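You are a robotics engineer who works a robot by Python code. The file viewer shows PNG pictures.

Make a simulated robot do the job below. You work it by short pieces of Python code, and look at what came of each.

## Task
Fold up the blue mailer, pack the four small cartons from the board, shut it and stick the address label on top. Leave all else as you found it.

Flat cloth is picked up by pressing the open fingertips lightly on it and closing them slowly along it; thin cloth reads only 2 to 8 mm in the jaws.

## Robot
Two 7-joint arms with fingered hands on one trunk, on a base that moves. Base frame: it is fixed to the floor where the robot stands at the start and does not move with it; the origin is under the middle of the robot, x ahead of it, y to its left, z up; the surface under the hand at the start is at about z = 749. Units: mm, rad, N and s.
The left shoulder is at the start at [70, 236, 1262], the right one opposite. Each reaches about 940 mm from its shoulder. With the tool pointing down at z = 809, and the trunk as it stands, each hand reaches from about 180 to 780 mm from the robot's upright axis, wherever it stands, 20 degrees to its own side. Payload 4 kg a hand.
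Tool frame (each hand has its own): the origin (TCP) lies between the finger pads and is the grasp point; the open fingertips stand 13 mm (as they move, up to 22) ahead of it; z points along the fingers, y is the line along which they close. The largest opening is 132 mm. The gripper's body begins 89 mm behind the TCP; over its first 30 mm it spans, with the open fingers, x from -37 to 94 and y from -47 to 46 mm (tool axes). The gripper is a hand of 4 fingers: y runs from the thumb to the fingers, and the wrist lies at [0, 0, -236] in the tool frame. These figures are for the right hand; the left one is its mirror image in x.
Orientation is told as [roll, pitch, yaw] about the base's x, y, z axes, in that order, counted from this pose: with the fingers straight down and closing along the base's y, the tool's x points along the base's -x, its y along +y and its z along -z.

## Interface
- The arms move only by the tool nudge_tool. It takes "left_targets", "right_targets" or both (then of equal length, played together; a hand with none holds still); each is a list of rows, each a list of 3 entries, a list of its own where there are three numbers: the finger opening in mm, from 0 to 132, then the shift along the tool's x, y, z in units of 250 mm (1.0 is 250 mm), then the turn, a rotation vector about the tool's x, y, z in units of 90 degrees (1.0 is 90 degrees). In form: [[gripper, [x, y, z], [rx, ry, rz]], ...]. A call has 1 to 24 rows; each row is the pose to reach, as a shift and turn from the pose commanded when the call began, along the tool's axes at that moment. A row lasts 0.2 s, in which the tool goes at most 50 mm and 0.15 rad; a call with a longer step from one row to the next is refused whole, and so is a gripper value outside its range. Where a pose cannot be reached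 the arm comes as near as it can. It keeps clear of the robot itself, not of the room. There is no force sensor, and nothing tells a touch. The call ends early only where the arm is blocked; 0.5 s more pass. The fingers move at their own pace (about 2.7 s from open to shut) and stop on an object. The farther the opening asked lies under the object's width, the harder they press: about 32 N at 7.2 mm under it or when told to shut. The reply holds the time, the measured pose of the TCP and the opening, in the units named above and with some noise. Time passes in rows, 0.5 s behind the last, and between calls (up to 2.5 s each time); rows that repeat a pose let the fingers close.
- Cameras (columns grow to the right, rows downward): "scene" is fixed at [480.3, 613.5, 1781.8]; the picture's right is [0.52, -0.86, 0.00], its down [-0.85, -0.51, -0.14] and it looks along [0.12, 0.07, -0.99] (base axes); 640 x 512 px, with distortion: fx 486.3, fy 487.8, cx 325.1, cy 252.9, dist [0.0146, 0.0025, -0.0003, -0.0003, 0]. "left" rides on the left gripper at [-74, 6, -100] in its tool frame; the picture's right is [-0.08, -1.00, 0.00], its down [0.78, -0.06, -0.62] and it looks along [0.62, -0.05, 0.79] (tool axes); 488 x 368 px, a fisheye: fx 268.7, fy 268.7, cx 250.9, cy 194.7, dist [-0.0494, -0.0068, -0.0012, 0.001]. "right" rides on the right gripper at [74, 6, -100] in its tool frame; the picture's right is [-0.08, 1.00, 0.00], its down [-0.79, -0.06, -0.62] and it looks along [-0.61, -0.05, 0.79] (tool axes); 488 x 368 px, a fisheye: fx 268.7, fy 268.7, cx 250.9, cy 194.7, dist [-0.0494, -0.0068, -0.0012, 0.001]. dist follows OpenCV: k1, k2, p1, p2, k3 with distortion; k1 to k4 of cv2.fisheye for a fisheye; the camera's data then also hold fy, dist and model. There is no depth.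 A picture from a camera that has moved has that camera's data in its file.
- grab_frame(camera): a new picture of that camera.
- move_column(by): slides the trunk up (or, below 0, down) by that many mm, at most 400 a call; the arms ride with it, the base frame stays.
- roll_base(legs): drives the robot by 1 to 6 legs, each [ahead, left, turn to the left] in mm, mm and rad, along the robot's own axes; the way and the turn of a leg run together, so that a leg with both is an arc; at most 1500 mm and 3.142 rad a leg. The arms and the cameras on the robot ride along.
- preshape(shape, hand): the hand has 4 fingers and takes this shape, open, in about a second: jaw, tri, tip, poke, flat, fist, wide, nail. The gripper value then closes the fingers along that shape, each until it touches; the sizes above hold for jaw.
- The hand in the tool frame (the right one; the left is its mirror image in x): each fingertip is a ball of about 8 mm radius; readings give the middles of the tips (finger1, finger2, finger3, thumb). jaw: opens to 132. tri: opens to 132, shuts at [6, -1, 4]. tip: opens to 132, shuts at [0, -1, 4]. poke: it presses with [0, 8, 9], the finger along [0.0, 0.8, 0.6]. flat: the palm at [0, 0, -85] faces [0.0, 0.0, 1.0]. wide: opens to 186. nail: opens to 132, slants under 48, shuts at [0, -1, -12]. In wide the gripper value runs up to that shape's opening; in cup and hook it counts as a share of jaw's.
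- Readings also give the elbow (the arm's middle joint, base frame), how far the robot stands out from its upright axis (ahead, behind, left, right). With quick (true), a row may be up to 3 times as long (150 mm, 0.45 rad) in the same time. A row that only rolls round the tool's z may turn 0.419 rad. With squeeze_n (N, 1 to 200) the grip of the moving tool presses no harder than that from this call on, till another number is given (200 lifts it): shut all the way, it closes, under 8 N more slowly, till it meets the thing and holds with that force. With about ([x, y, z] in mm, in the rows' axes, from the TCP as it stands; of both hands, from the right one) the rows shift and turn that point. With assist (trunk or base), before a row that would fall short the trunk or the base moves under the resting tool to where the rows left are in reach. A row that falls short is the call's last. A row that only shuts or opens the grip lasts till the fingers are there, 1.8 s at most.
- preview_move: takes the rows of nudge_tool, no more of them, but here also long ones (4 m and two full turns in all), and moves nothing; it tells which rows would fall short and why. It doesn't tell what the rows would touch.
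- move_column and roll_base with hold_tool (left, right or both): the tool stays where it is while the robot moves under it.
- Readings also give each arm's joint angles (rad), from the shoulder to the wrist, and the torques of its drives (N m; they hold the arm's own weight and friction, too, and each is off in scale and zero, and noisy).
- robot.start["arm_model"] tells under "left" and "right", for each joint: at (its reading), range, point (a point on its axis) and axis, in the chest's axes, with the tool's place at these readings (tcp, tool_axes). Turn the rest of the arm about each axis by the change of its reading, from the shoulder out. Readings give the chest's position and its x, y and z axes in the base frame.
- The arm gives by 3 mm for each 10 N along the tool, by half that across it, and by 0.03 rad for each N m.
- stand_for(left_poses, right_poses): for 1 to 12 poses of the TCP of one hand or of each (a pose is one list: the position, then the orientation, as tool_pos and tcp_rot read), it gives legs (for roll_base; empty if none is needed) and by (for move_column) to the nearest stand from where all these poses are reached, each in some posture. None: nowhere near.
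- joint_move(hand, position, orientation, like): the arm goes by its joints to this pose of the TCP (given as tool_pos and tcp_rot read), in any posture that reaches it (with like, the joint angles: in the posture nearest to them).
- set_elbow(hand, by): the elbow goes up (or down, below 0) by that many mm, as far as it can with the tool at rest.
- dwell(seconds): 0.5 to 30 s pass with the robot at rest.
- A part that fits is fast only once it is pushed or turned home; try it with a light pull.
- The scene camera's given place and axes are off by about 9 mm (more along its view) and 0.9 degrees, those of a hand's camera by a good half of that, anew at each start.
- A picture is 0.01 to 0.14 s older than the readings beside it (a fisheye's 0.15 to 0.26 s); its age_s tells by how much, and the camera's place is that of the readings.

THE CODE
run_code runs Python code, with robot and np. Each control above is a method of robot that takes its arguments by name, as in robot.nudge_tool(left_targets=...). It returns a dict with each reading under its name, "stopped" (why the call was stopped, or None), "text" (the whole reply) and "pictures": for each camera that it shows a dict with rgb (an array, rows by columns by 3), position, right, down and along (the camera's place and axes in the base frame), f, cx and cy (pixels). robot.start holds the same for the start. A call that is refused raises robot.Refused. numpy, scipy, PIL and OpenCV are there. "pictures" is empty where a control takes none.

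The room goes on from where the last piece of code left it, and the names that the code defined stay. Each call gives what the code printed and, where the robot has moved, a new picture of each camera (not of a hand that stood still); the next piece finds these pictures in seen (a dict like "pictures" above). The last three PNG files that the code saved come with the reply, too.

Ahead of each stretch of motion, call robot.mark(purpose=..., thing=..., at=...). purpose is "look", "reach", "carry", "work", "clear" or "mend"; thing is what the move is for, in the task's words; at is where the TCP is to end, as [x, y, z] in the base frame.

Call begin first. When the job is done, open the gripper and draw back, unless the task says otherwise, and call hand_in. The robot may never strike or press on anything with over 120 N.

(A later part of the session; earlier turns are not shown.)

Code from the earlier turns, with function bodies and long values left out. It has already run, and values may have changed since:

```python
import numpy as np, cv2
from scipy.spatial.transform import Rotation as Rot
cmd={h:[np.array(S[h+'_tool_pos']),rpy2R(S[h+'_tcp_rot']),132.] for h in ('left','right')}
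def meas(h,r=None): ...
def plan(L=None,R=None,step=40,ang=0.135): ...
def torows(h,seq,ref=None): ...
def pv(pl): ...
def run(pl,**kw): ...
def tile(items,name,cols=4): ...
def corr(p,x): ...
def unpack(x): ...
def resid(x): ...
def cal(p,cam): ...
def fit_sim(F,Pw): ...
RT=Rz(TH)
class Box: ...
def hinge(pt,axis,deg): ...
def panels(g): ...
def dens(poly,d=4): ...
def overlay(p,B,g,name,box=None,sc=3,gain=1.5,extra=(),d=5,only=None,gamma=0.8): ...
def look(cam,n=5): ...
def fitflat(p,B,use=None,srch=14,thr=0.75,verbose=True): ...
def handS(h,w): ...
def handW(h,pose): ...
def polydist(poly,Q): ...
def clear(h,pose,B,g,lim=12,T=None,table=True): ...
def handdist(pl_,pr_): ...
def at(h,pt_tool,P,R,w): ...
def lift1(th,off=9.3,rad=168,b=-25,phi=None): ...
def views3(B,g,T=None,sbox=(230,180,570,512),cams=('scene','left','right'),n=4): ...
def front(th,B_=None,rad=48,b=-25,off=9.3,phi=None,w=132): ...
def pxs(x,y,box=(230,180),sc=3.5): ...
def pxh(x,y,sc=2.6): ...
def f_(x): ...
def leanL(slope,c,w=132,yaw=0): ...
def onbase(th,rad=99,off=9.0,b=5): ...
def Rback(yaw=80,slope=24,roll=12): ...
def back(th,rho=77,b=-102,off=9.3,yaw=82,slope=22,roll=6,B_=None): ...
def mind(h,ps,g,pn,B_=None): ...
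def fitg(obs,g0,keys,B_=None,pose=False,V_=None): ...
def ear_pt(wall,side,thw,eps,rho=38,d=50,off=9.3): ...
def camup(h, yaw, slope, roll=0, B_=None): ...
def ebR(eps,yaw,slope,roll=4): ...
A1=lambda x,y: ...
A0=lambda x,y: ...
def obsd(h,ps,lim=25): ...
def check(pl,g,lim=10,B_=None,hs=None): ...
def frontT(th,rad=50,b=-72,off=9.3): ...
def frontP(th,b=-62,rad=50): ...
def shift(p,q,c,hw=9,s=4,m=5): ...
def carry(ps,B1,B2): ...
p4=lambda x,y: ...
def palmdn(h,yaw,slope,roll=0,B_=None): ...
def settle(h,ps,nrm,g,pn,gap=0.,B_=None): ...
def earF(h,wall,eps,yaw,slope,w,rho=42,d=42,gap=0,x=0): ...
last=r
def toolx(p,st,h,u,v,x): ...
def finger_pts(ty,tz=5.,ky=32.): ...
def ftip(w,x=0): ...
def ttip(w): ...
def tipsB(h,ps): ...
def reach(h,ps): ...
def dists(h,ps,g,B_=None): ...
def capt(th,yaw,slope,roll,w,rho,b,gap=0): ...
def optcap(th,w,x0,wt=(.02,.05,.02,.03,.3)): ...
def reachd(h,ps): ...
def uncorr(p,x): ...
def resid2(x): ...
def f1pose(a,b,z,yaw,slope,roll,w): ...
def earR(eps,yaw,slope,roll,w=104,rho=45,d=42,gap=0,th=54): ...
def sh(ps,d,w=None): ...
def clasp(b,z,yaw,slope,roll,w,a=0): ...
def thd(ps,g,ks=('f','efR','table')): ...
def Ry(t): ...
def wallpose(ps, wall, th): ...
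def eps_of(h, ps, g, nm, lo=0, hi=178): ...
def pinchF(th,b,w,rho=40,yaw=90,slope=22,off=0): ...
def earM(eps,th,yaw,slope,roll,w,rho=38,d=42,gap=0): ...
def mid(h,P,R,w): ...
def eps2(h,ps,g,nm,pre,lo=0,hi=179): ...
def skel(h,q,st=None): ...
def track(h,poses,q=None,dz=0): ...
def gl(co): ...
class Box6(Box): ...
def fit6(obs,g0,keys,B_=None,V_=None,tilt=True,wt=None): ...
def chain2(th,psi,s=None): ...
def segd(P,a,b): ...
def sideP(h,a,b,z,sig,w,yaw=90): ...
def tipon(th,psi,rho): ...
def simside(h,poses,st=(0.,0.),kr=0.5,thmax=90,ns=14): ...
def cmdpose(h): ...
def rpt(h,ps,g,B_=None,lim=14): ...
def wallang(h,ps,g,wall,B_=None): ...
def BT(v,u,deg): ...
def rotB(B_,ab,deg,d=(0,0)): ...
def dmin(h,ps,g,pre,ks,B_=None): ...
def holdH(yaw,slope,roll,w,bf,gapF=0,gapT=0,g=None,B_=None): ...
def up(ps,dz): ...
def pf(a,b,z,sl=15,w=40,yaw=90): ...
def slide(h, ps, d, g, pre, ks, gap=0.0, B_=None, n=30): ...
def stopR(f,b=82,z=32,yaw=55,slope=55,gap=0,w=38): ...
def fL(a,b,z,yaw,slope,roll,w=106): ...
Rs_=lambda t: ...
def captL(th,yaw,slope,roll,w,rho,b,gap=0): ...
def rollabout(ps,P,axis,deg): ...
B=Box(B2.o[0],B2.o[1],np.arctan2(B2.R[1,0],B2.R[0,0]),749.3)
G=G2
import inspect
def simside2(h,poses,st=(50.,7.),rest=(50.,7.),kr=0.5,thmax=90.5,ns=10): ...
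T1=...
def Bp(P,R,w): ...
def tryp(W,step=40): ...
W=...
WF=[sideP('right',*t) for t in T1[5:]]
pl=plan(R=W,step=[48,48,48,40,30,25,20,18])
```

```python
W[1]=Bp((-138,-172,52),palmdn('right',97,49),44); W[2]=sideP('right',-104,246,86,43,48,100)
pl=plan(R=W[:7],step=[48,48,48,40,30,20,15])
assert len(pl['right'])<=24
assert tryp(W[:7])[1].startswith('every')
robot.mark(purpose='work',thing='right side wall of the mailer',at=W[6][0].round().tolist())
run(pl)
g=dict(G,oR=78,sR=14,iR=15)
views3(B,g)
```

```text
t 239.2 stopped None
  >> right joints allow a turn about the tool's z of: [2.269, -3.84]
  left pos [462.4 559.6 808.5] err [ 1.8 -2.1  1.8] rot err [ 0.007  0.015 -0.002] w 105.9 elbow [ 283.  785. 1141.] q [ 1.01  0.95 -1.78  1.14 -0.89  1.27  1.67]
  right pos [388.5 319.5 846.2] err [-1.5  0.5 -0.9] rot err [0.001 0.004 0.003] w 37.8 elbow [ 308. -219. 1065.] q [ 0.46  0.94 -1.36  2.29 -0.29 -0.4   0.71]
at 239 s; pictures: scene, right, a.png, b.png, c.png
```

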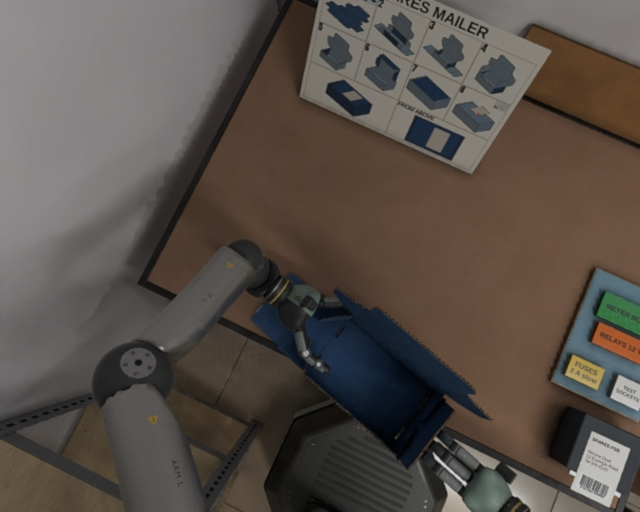

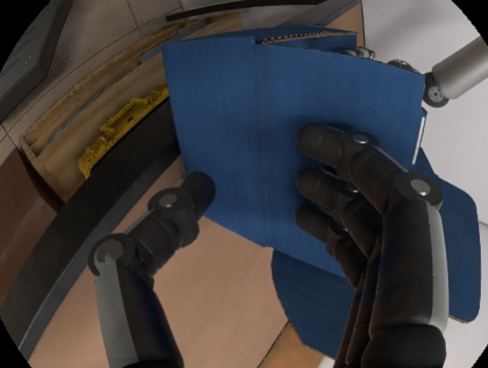

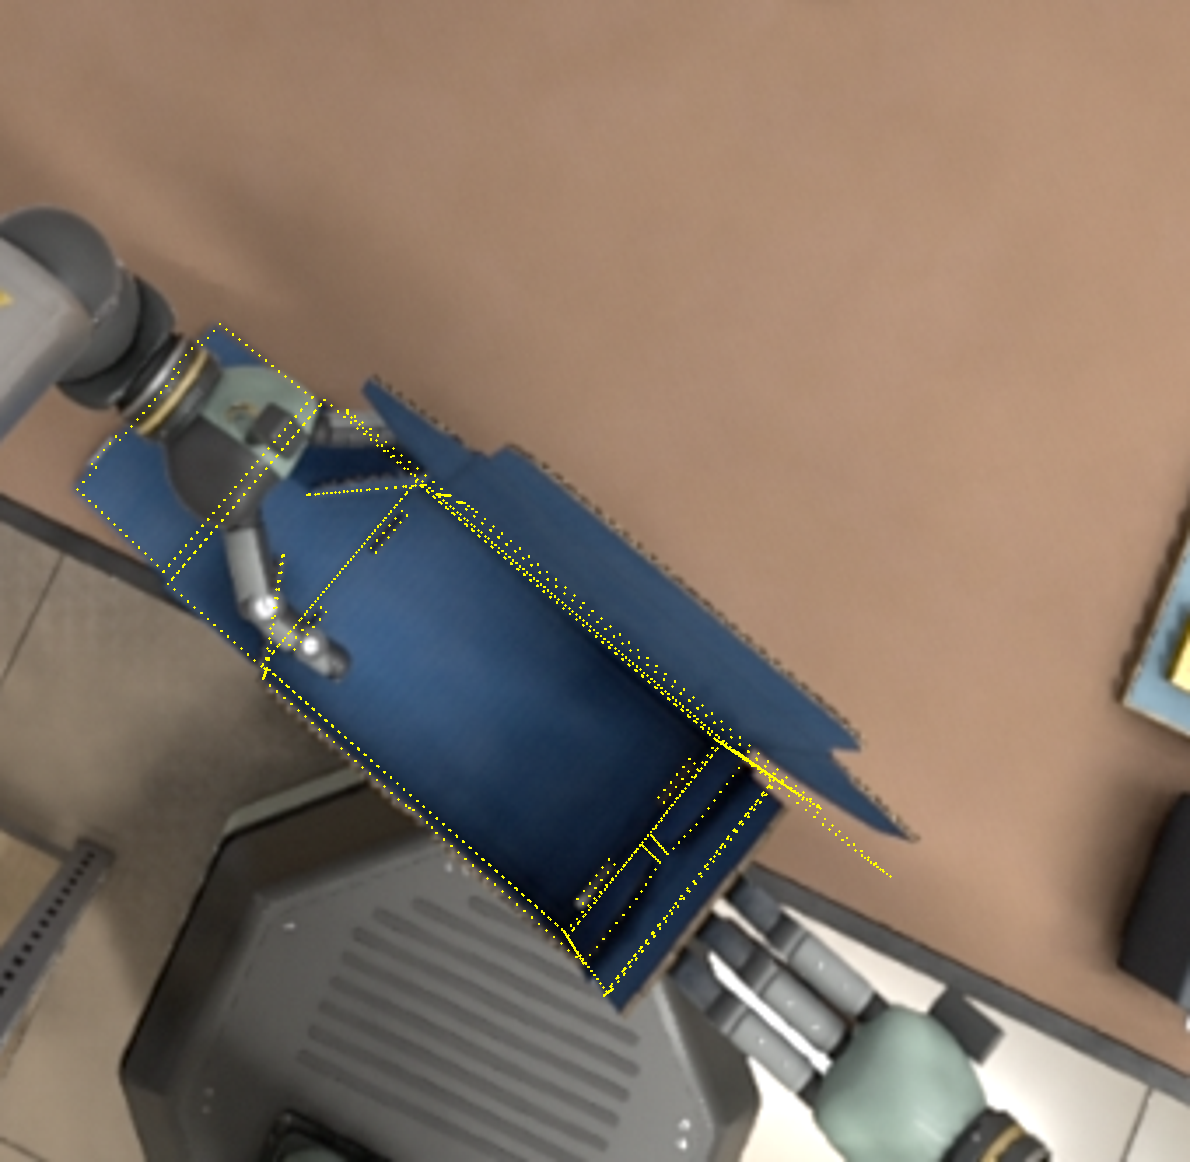

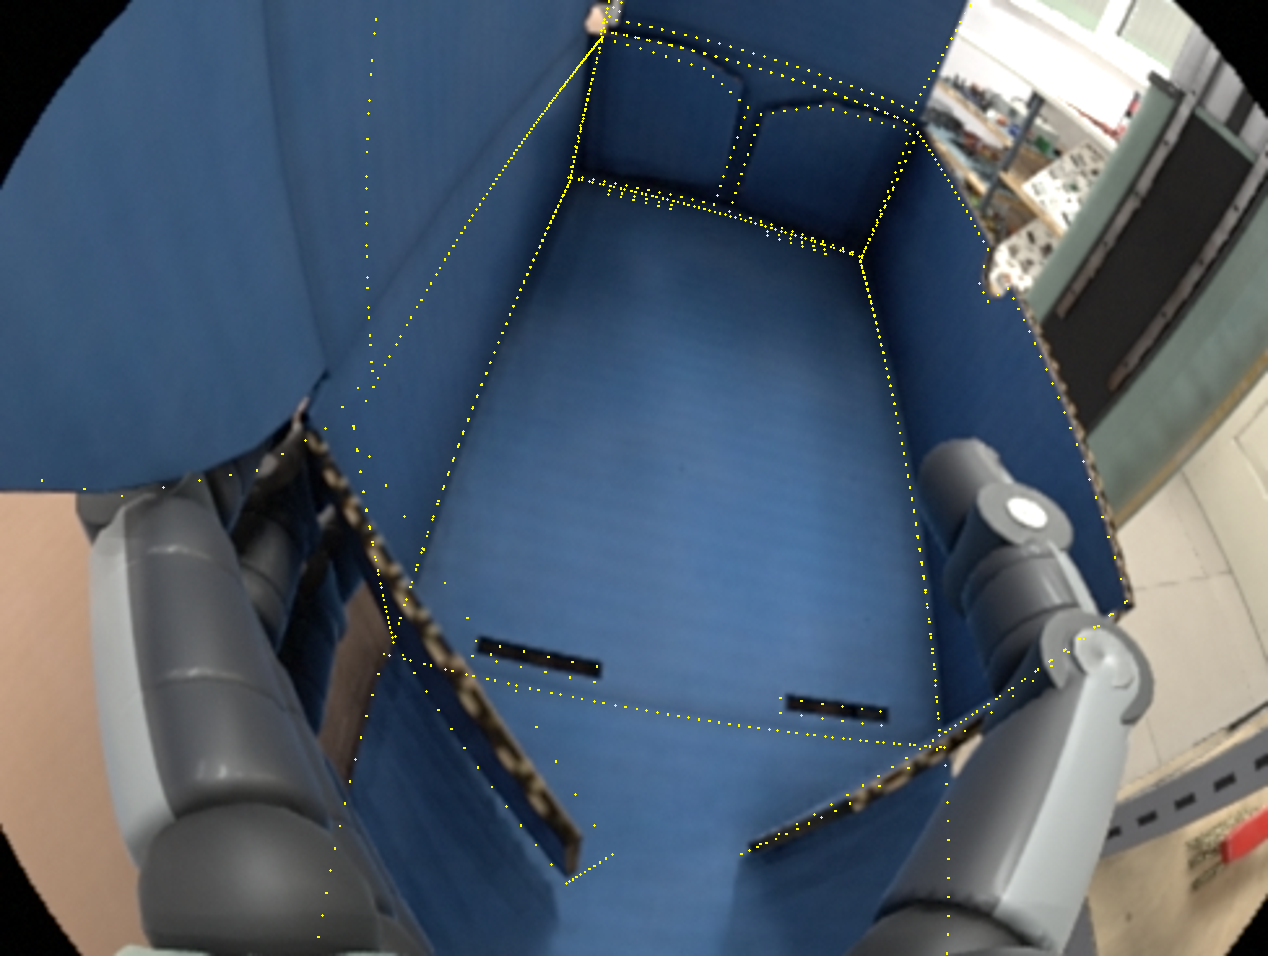

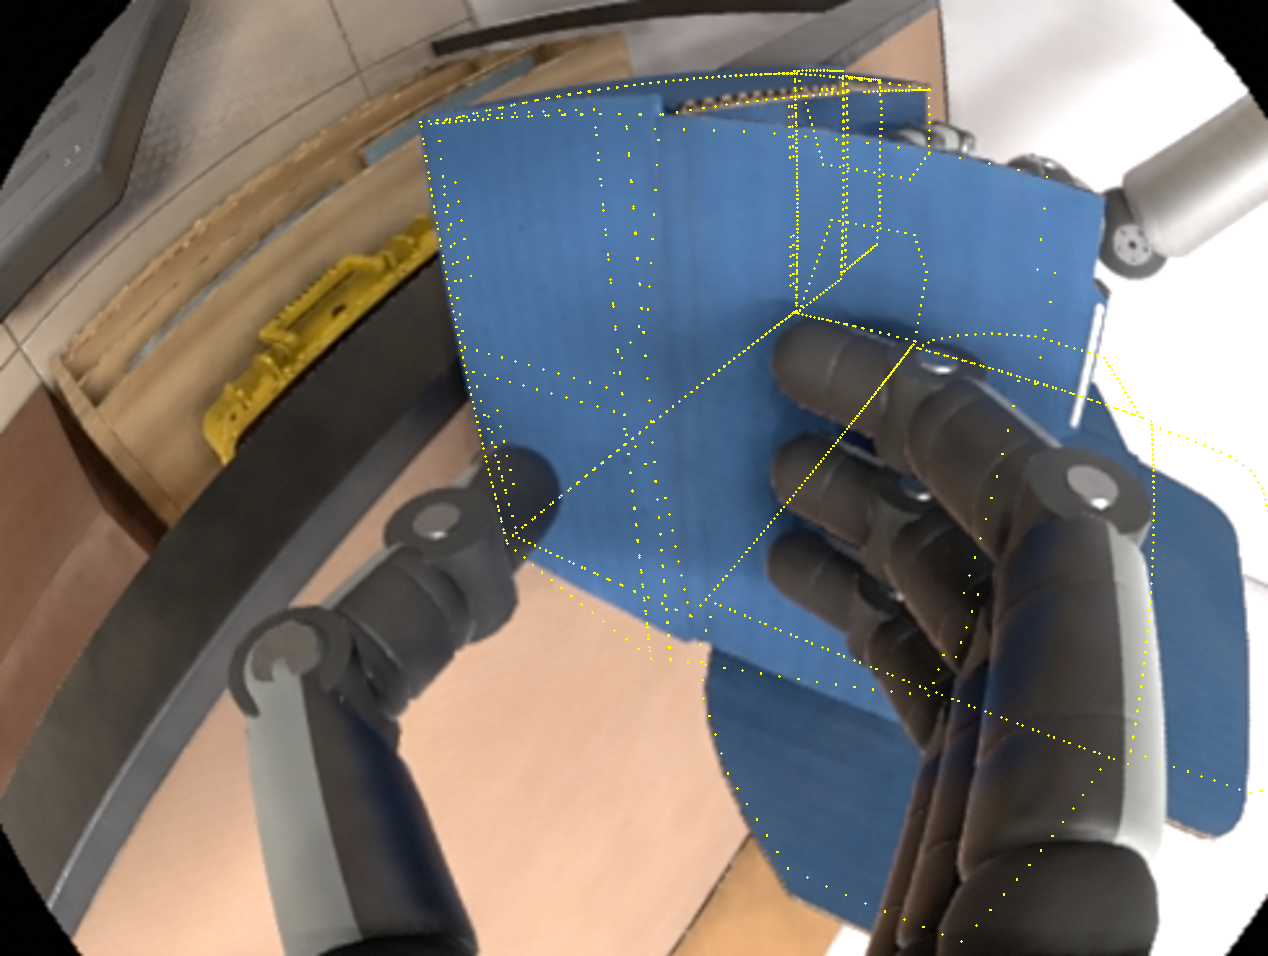

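```python
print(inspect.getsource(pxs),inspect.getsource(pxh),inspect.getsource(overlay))
obs=[('left','b',2,pxh(305,418)),('left','b',3,pxh(600,28)),('left','ebL',2,pxh(578,838)),('left','base',3,pxh(571,178)),('left','base',0,pxh(862,258)),('left','f',2,pxh(1131,604)),
('left','slot0L',None,pxh(539,657)),('left','slot1L',None,pxh(836,708)),
('right','oR',3,pxh(660,95)),('right','oR',2,pxh(688,641)),('right','oR',0,pxh(422,123)),('right','iR',11,pxh(1104,197)),
('scene','iR',11,pxs(622,1012)),('scene','wR',5,pxs(917,838)),('scene','wL',5,pxs(372,378))]
g2,B2=fit6(obs,g,['b','l','f','oR','iR','ebL','wR','wL'],tilt=True)
```

```text
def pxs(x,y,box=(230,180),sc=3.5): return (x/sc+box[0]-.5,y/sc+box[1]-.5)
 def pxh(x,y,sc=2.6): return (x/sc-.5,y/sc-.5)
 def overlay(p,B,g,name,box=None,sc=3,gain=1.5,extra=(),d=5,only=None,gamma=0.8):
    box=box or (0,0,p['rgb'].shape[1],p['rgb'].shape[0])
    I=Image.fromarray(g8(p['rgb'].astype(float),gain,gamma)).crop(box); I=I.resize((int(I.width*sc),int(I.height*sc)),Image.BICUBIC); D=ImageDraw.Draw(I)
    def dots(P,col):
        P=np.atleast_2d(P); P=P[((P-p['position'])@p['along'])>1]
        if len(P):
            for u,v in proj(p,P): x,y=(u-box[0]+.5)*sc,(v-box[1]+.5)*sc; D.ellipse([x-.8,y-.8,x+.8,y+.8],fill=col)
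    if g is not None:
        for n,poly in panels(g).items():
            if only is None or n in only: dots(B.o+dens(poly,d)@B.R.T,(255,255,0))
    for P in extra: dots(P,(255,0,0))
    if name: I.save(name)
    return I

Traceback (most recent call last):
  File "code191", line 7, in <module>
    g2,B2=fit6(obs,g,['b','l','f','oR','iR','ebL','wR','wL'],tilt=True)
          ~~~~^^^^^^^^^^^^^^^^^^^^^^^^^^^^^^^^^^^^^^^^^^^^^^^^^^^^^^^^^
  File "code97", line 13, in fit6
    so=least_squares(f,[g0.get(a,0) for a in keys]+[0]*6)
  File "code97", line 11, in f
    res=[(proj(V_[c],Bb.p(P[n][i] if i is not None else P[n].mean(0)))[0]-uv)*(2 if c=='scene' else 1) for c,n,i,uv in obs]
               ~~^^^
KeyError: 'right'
at 239 s; pictures: none, as the robot has not moved
```

```python
V={c:look(c,4) for c in ('scene','left','right')}
g2,B2=fit6(obs,g,['b','l','f','oR','iR','ebL','wR','wL'],tilt=True)
for c,nm in zip(('scene','left','right'),('a.png','b.png','c.png')): overlay(V[c],B2,g2,nm,box=(230,180,570,512) if c=='scene' else None,sc=3.5 if c=='scene' else 2.6,gain=1.6)
print({k:v for k,v in last.items() if 'finger' in k or 'thumb' in k or 'tips' in k})
```

```text
{'b': 84.7, 'f': 90.9, 'efR': 87, 'ebR': 87, 'efL': 57.9, 'ebL': 46.3, 'l': -6.2, 'oR': 86.7, 'sR': 14, 'iR': -12.1, 'wR': 6.3, 'wL': 9.5} shift [-0.6 -0.9  2.2] rot [-0.95  0.34 -0.26] 
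res [ 1.9  0.1 -4.3 -0.2 -0.  -0.   1.8 -2.8  1.1 -3.2  0.1 -0.6 -1.1  0.2
 -0.8  0.4 -0.1  1.4 -0.2 -0.6  2.6 -2.3 -2.2 -0.1 -0.9  1.   0.2  0.2
  0.2  0.1]
{'left_fingertips': [[-23.4, 61.8, 4.9], [0.4, 61.2, 4.8], [23.1, 61.0, 5.4], [0.0, -61.5, 2.9]], 'right_fingertips': [[23.2, 27.0, 4.7], [-0.1, 26.8, 5.4], [-23.0, 28.5, 5.4], [0.0, -29.2, 3.9]]}
at 239 s; pictures: a.png, b.png, c.png
```

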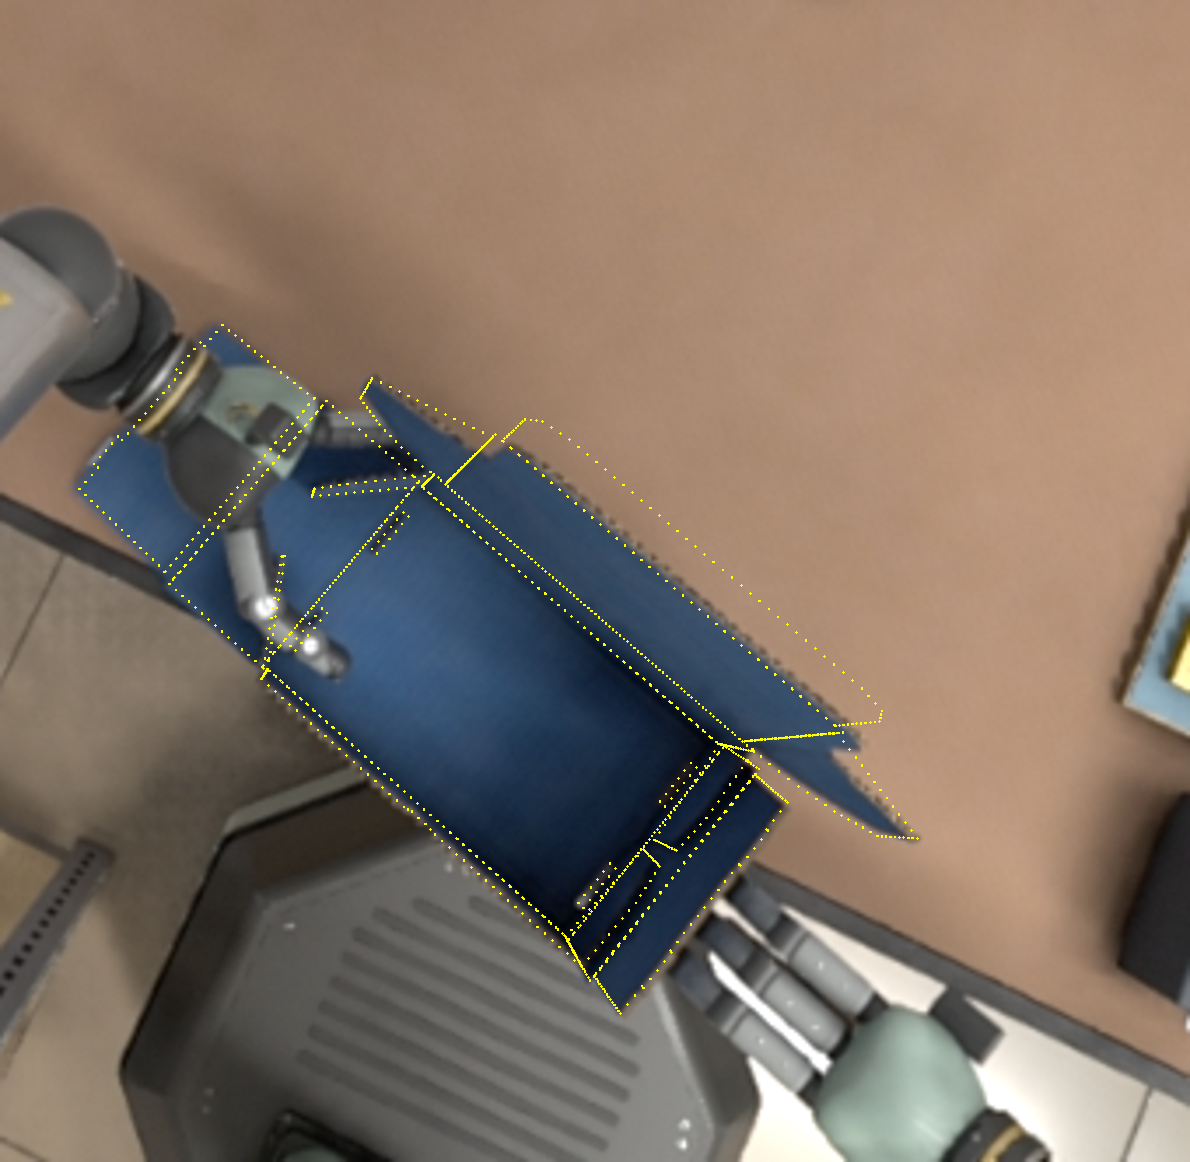

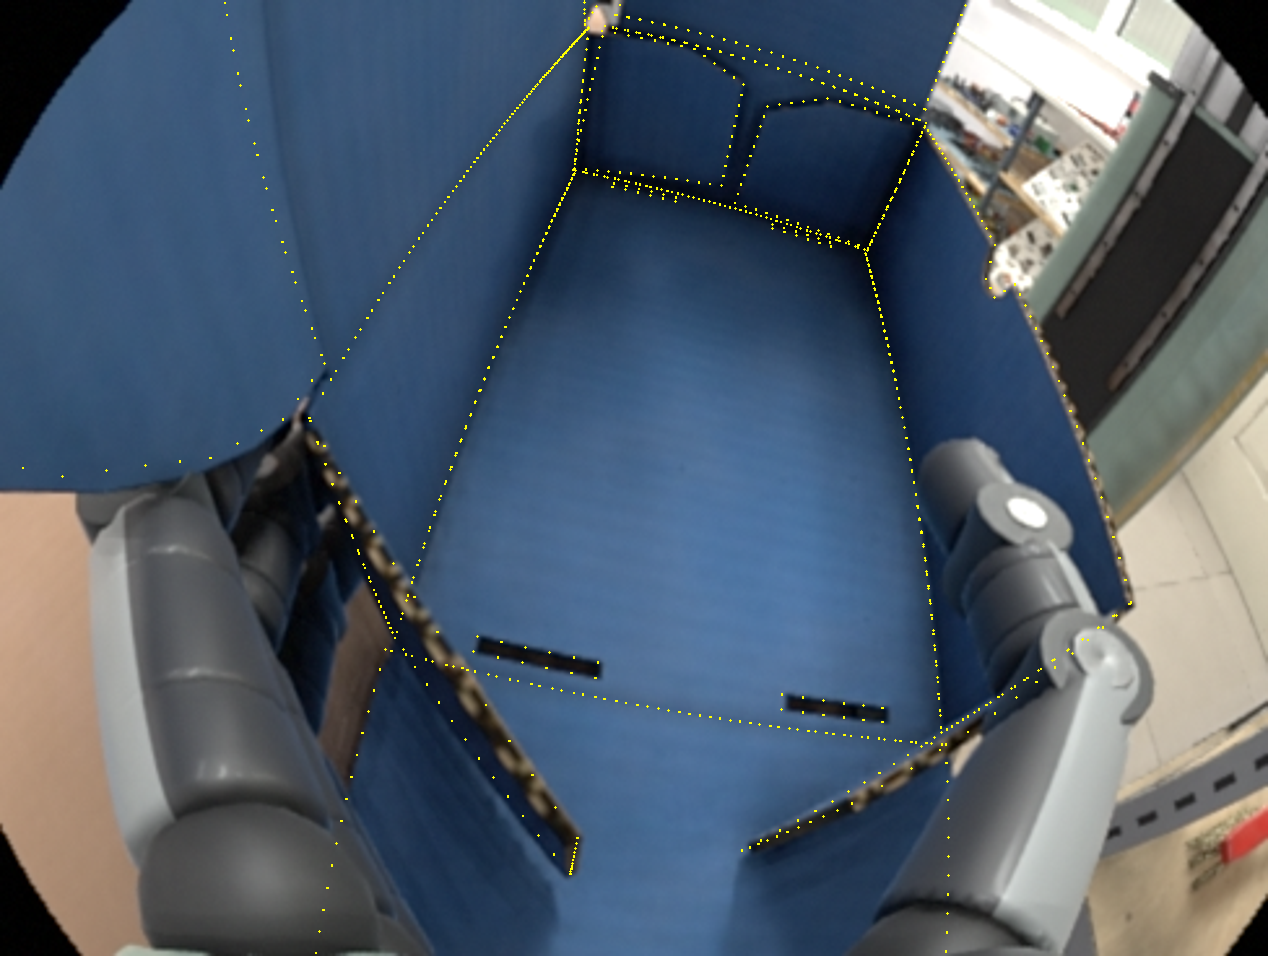

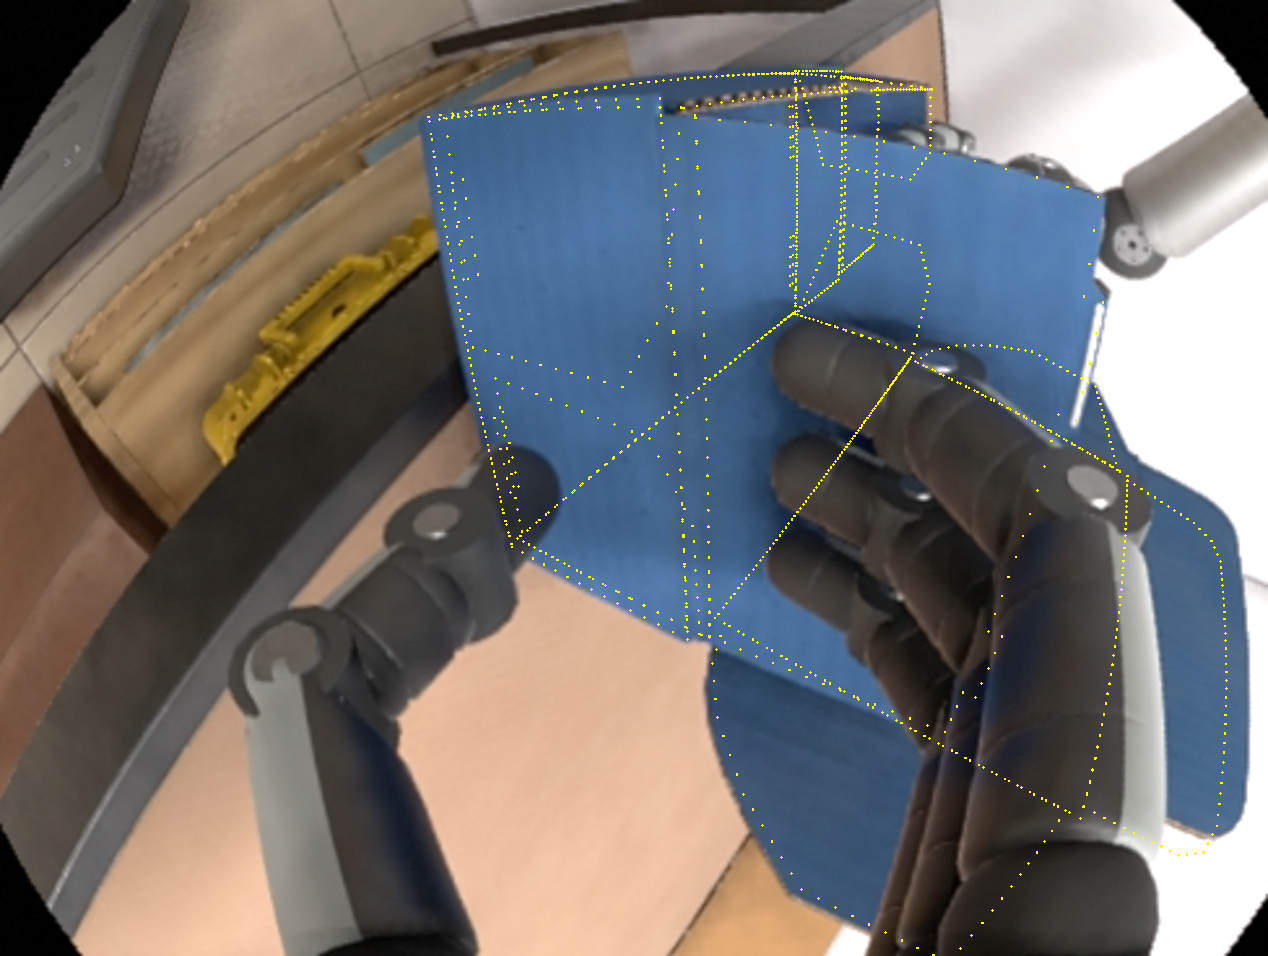

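```python
pL=(*meas('left'),last['left_width'])
print(tipsB('left',pL), tipsB('left',cmd['left']))
for bb in (83,84,85,86,87,88,89,90,91):
    gg={**G,'b':bb,'l':-3.5,'ebL':46}
    print(bb,rpt('left',pL,gg,lim=4))
print(B.R.T@cmd['left'][1])
```

```text
{'f1tip': [89.0, 92.0, 71.0], 'f2tip': [85.0, 98.0, 49.0], 'f3tip': [81.0, 104.0, 27.0], 'thtip': [-37.0, 89.0, 68.0]} {'f1tip': [87.0, 94.0, 70.0], 'f2tip': [83.0, 100.0, 48.0], 'f3tip': [80.0, 105.0, 26.0], 'thtip': [-39.0, 91.0, 65.0]}
83 f1/wL:-4 f3/b:-3 f3/ebL:-3 th/efL:-3 f1/l:-1
84 f1/wL:-4 f3/b:-3 f3/ebL:-3 th/efL:-3 f1/l:-0
85 th/efL:-3 f3/b:-2 f3/ebL:-2 f1/wL:-2 f1/l:1
86 th/efL:-3 f3/b:-2 f3/ebL:-2 f1/wL:-1 f1/l:2
87 th/efL:-3 f3/b:-1 f3/ebL:-1 f1/wL:-0 f1/l:4
88 th/efL:-3 f3/b:-1 f3/ebL:-1 f1/wL:1
89 th/efL:-3 f3/b:-0 f3/ebL:-0 f1/wL:2
90 th/efL:-3 f3/b:0 f3/ebL:0 f1/wL:3
91 th/efL:-3 f3/b:1 f3/ebL:1 f1/wL:4
[[-0.15143812  0.98754156  0.04275699]
 [ 0.24824818  0.07986679 -0.96539844]
 [-0.95678594 -0.13558377 -0.25725027]]
at 239 s; pictures: none, as the robot has not moved
```

```python
T2=[(-6,132,117,35,38,90),(-3,126,126,46,40,90),(0,98,130,58,44,90),(3,74,116,70,50,90),(6,61,90,81,54,90),(8,62,63,88,50,90),(8,70,43,90,41,90),(8,85,31,90,25,90),(8,99,28,90,11,90)]
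PS2=[sideP('right',*t) for t in T2]
for t,o in zip(T2,simside2('right',PS2,st=(86.7,2),rest=(60,2),kr=4)): print(t,o)
print(tryp(PS2[1:],step=20))
gg={**G,'b':90,'l':-3,'oR':90,'sR':45,'iR':45}
for ps in PS2: print(' '.join(x for x in rpt('right',ps,gg,lim=25).split() if not any(k in x for k in ('/iR','/oR','/sR'))), handdist(cmd['left'],ps))
```

```text
(-6, 132, 117, 35, 38, 90) (86.45, 4.0, 'f2tip', -0.0, 35, 'thtip', 33.0)
(-3, 126, 126, 46, 40, 90) (89.2, 4.0, 'f2tip', 0.0, 43, 'thtip', 41.1)
(0, 98, 130, 58, 44, 90) (90.5, 30.5, 'f2tip', 0.2, 50, 'thtip', 31.0)
(3, 74, 116, 70, 50, 90) (90.5, 59.0, 'f1tip', 0.1, 52, 'thtip', 18.2)
(6, 61, 90, 81, 54, 90) (90.5, 89.0, 'f1tip', -0.2, 52, 'thtip', 6.0)
(8, 62, 63, 88, 50, 90) (90.5, 117.5, 'f1tip', -0.2, 51, 'thtip', 3.0)
(8, 70, 43, 90, 41, 90) (88.0, 139.5, 'f3tip', -0.2, 56, 'thtip', 0.0)
(8, 85, 31, 90, 25, 90) (88.5, 159.5, 'f3tip', -0.1, 53, 'thtip', -0.3)
(8, 99, 28, 90, 11, 90) (87.25, 174.5, 'f3tip', -0.4, 50, 'thtip', -0.8)
(13, 'every row is in reach')
 ('thtip', 'f1tip', 213)
 ('thtip', 'f1tip', 210)
 ('thtip', 'f1tip', 184)
 ('thtip', 'f1tip', 157)
thtip/ebR:14 thtip/efR:19 ('thtip', 'f1', 136)
thtip/ebR:3 thtip/efR:7 ('thtip', 'f1', 128)
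thtip/ebR:2 thtip/efR:6 wrist/t:23 ('thtip', 'f1', 127)
thtip/ebR:1 thtip/efR:6 f1tip/base:20 wrist/t:22 f2tip/table:23 ('thtip', 'f1', 135)
thtip/ebR:1 thtip/efR:6 f1tip/base:17 f2tip/table:20 wrist/t:23 ('thtip', 'f1', 144)
at 239 s; pictures: scene
```

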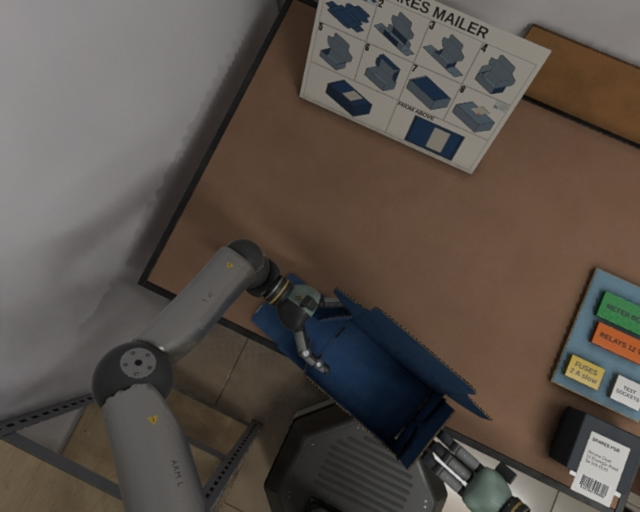

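```python
LH0=tuple(cmd['left'])
LH=(LH0[0]-2.5*LH0[1][:,1],LH0[1],101.)
pl=plan(L=[LH,LH],R=PS2[1:3],step=[10,10])
print(len(pl['right']))
robot.mark(purpose='work',thing='right inner wall of the mailer',at=PS2[2][0].round().tolist())
# the left opening changes in one step so that it does not go by way of a wider one
pl['left']=[(p,R,101.) for p,R,w in pl['left']]
pl['right']=[(p,R,44.) for p,R,w in pl['right']]
run(pl)
print(last['left_fingertips'],last['right_fingertips'])
g=dict(G,b=90,l=-3,oR=90,sR=15,iR=15)
V=views3(B,g)
```

```text
5
t 240.7 stopped None
  >> left joints allow a turn about the tool's z of: [6.283, -1.745]
  >> right joints allow a turn about the tool's z of: [1.396, -4.712]
  left pos [458.2 563.3 806.6] err [ 0.1  1.3 -0.4] rot err [-0.005  0.003  0.002] w 99.1 elbow [ 280.  785. 1137.] q [ 1.    0.96 -1.78  1.14 -0.88  1.28  1.66]
  right pos [399.5 343.9 866.9] err [-0.7  0.7 -0.7] rot err [ 0.    -0.    -0.003] w 44.0 elbow [ 432.  -99. 1077.] q [ 0.9   0.56 -1.38  2.29 -1.16 -0.68  1.63]
[[-22.5, 64.9, 3.8], [0.3, 57.9, 5.0], [23.5, 58.9, 5.4], [-0.4, -59.8, 4.0]] [[23.3, 29.8, 4.6], [0.1, 29.8, 5.0], [-23.0, 30.2, 5.2], [0.7, -32.5, 4.8]]
at 241 s; pictures: scene, right, left, a.png, b.png, c.png
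```

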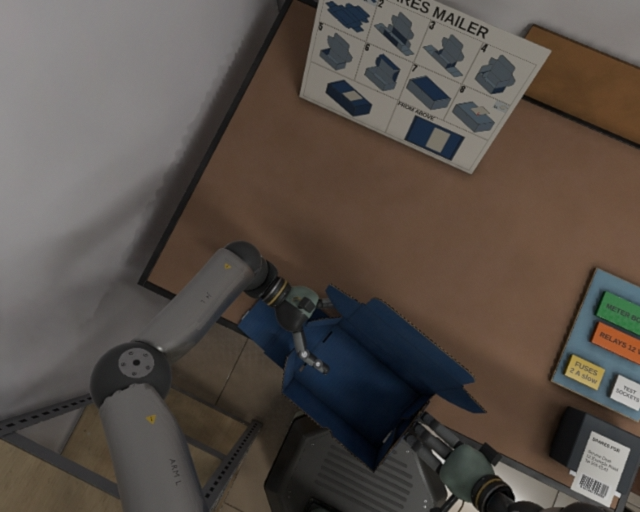

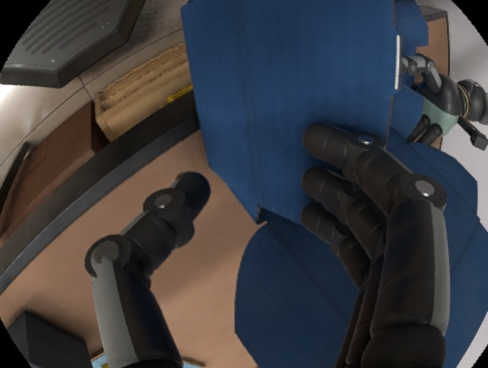

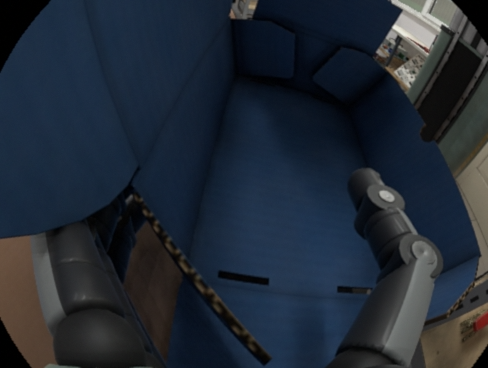

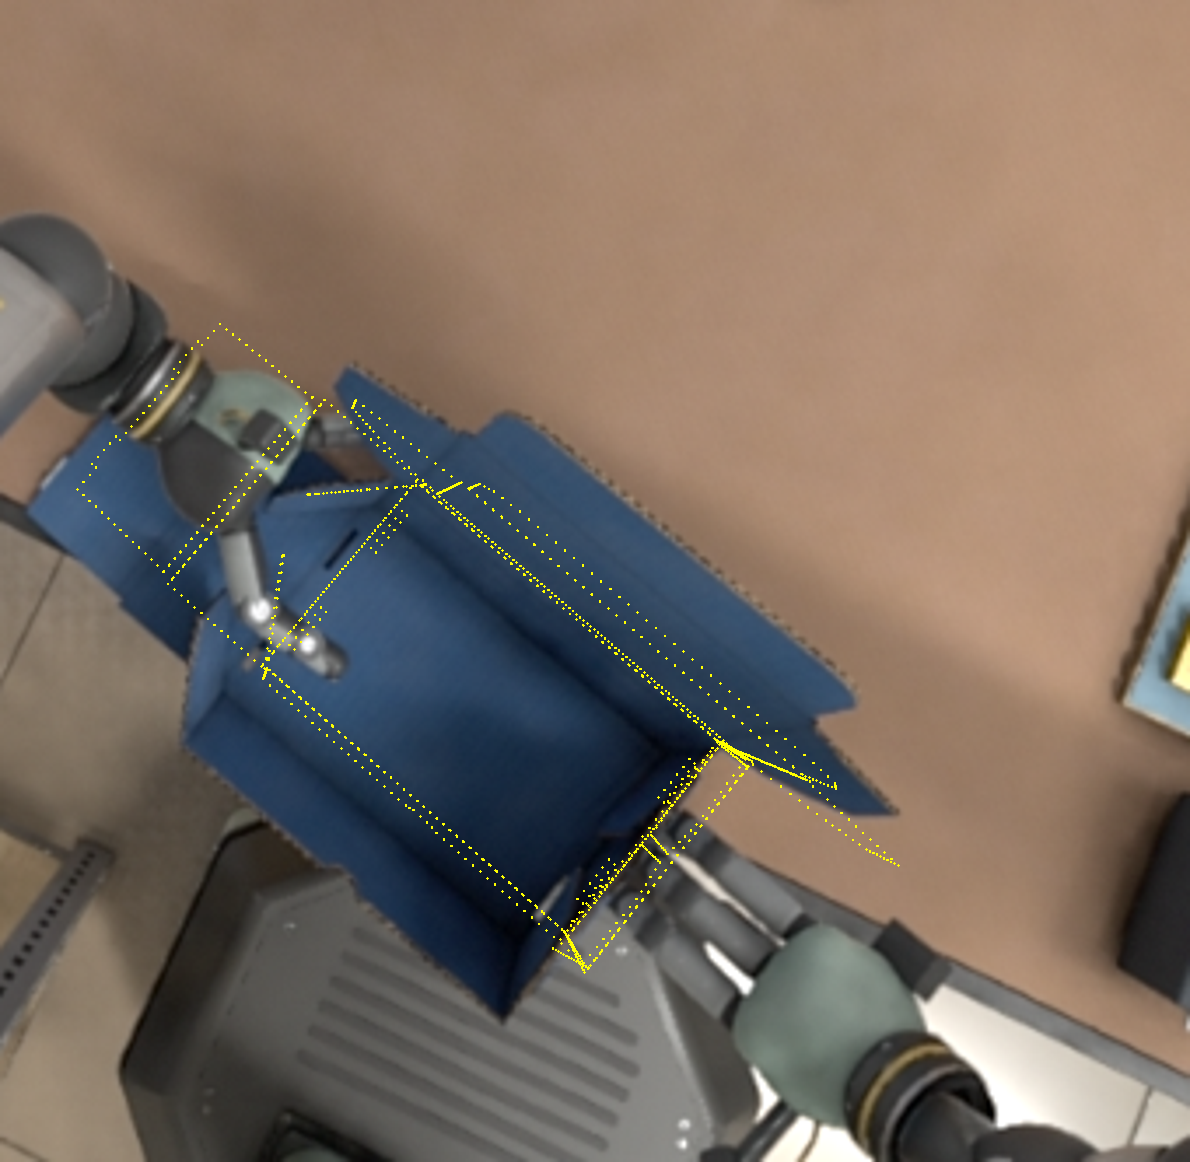

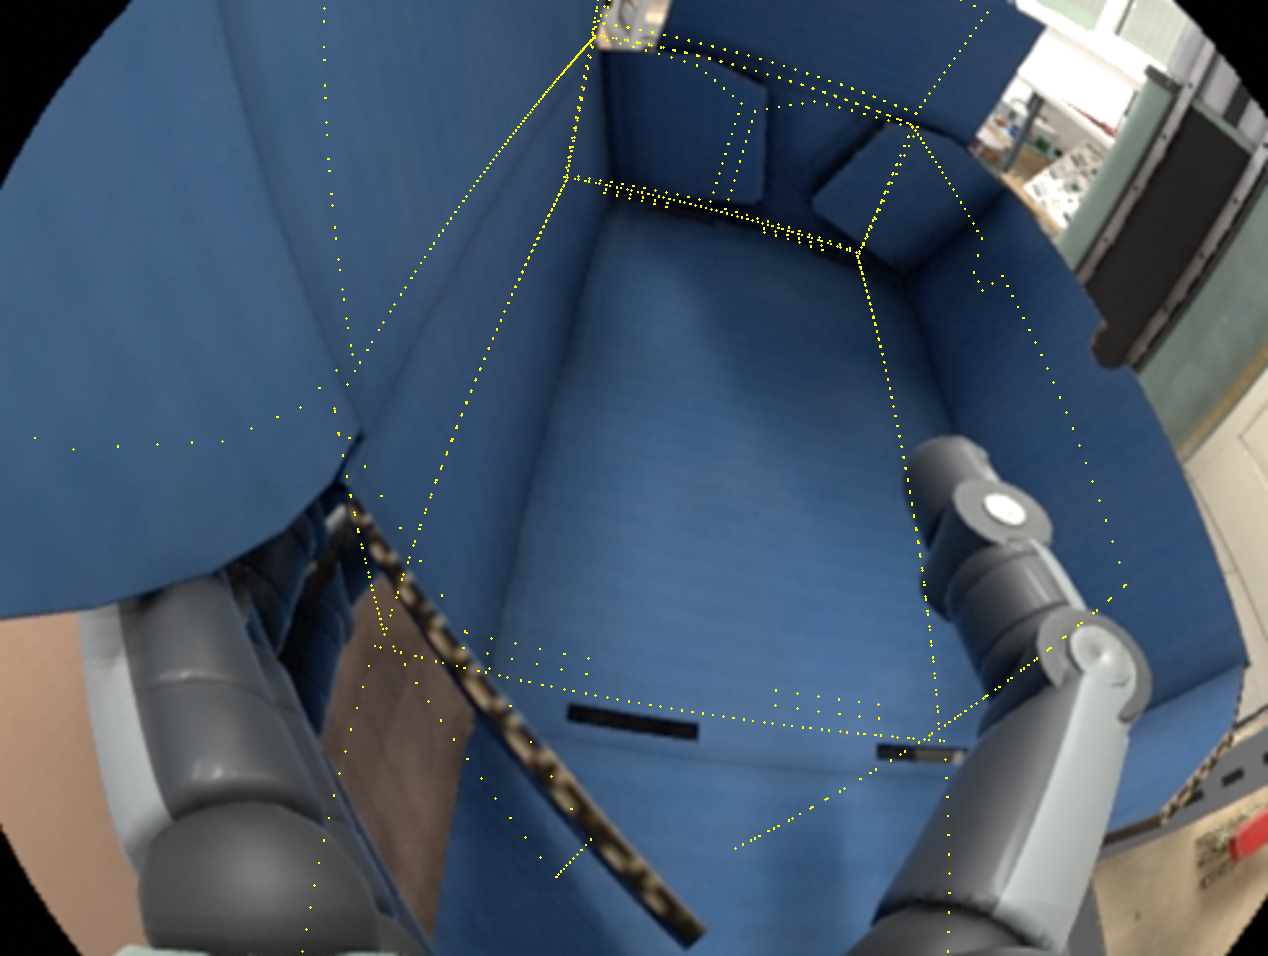

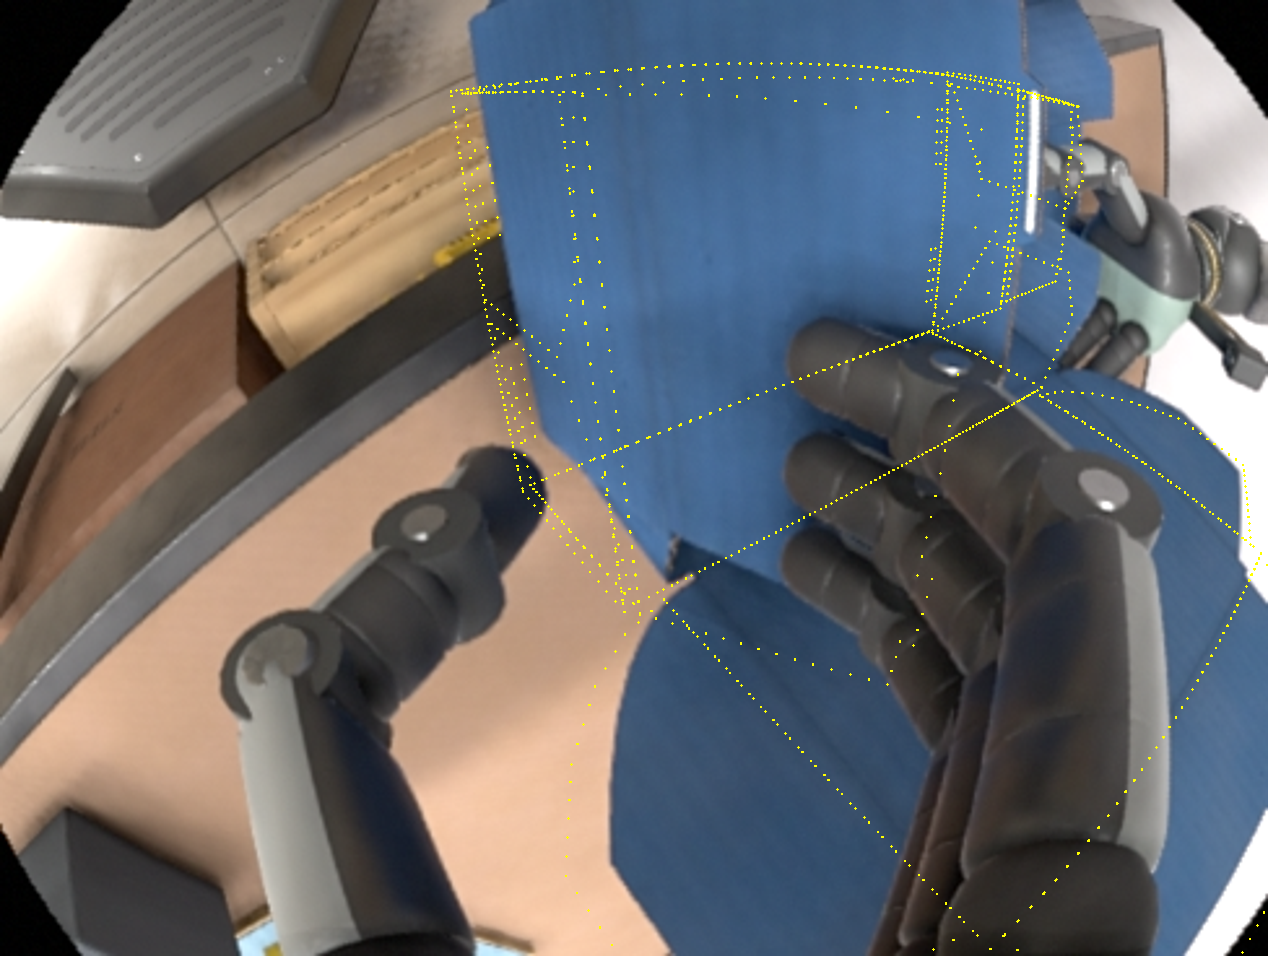

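```python
obs=[('left','b',2,pxh(340,483)),('left','b',3,pxh(601,48)),('left','base',3,pxh(612,200)),('left','base',0,pxh(912,278)),('left','f',2,pxh(1246,664)),('left','f',7,pxh(1005,180)),
('left','slot0L',None,pxh(633,722)),('left','ebL',2,pxh(703,930)),('left','iR',11,pxh(1044,27)),('left','ebR',2,pxh(766,88)),('left','ebR',1,pxh(762,203)),('left','efR',1,pxh(812,205)),('left','efR',2,pxh(858,140)),
('right','oR',0,pxh(470,18)),('right','oR',1,pxh(542,436)),('right','oR',2,pxh(668,580)),('right','wR',5,pxh(610,858)),
('scene','f',2,pxs(186,745)),('scene','f',7,pxs(504,1022)),('scene','wR',5,pxs(899,813)),('scene','wL',5,pxs(352,366)),('scene','iL',11,pxs(28,512)),('scene','oL',3,pxs(121,603)),('scene','slot0L',None,pxs(340,549)),('scene','efL',2,pxs(206,605))]
g2,B2=fit6(obs,dict(g,b=72,f=65,sR=3,iR=3),['b','l','f','oR','iR','ebL','efL','ebR','efR','wR','wL'],tilt=True)
for c,nm in zip(('scene','left','right'),('a.png','b.png','c.png')): overlay(V[c],B2,g2,nm,box=(230,180,570,512) if c=='scene' else None,sc=3.5 if c=='scene' else 2.6,gain=1.6)
print(B2.o@RT, np.degrees(Rot.from_matrix(RT.T@B2.R).as_rotvec()))
```

```text
{'b': 79.6, 'f': 68.0, 'efR': 92.2, 'ebR': 75.4, 'efL': 55.7, 'ebL': 46.7, 'l': -3.5, 'oR': 93.5, 'sR': 3, 'iR': 20.1, 'wR': -1.6, 'wL': 6.0} shift [-24.2  15.2  -2.2] rot [3.06 3.43 0.53] 
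res [  4.5   3.9  -1.8  10.5  -2.2   9.7  -4.6   4.4   6.9  -8.2  -0.4   4.1
  -2.8   4.5  -2.7  -3.2  -7.2   3.2  -4.4   6.8  -4.8   2.5  -5.2   2.3
   5.9  -5.4   5.8  -0.5  -1.7 -10.3  -9.2 -23.8  16.6  39.8   1.4  -3.2
   3.2  -2.4   1.3  -2.9   6.3   4.1  -0.8  -2.6  -0.6  -0.2   1.6  -1.2
  -0.6   3.8]
[442.45500387 448.36339247 747.09764296] [  3.48516477   3.01037528 -14.34842383]
at 241 s; pictures: a.png, b.png, c.png
```

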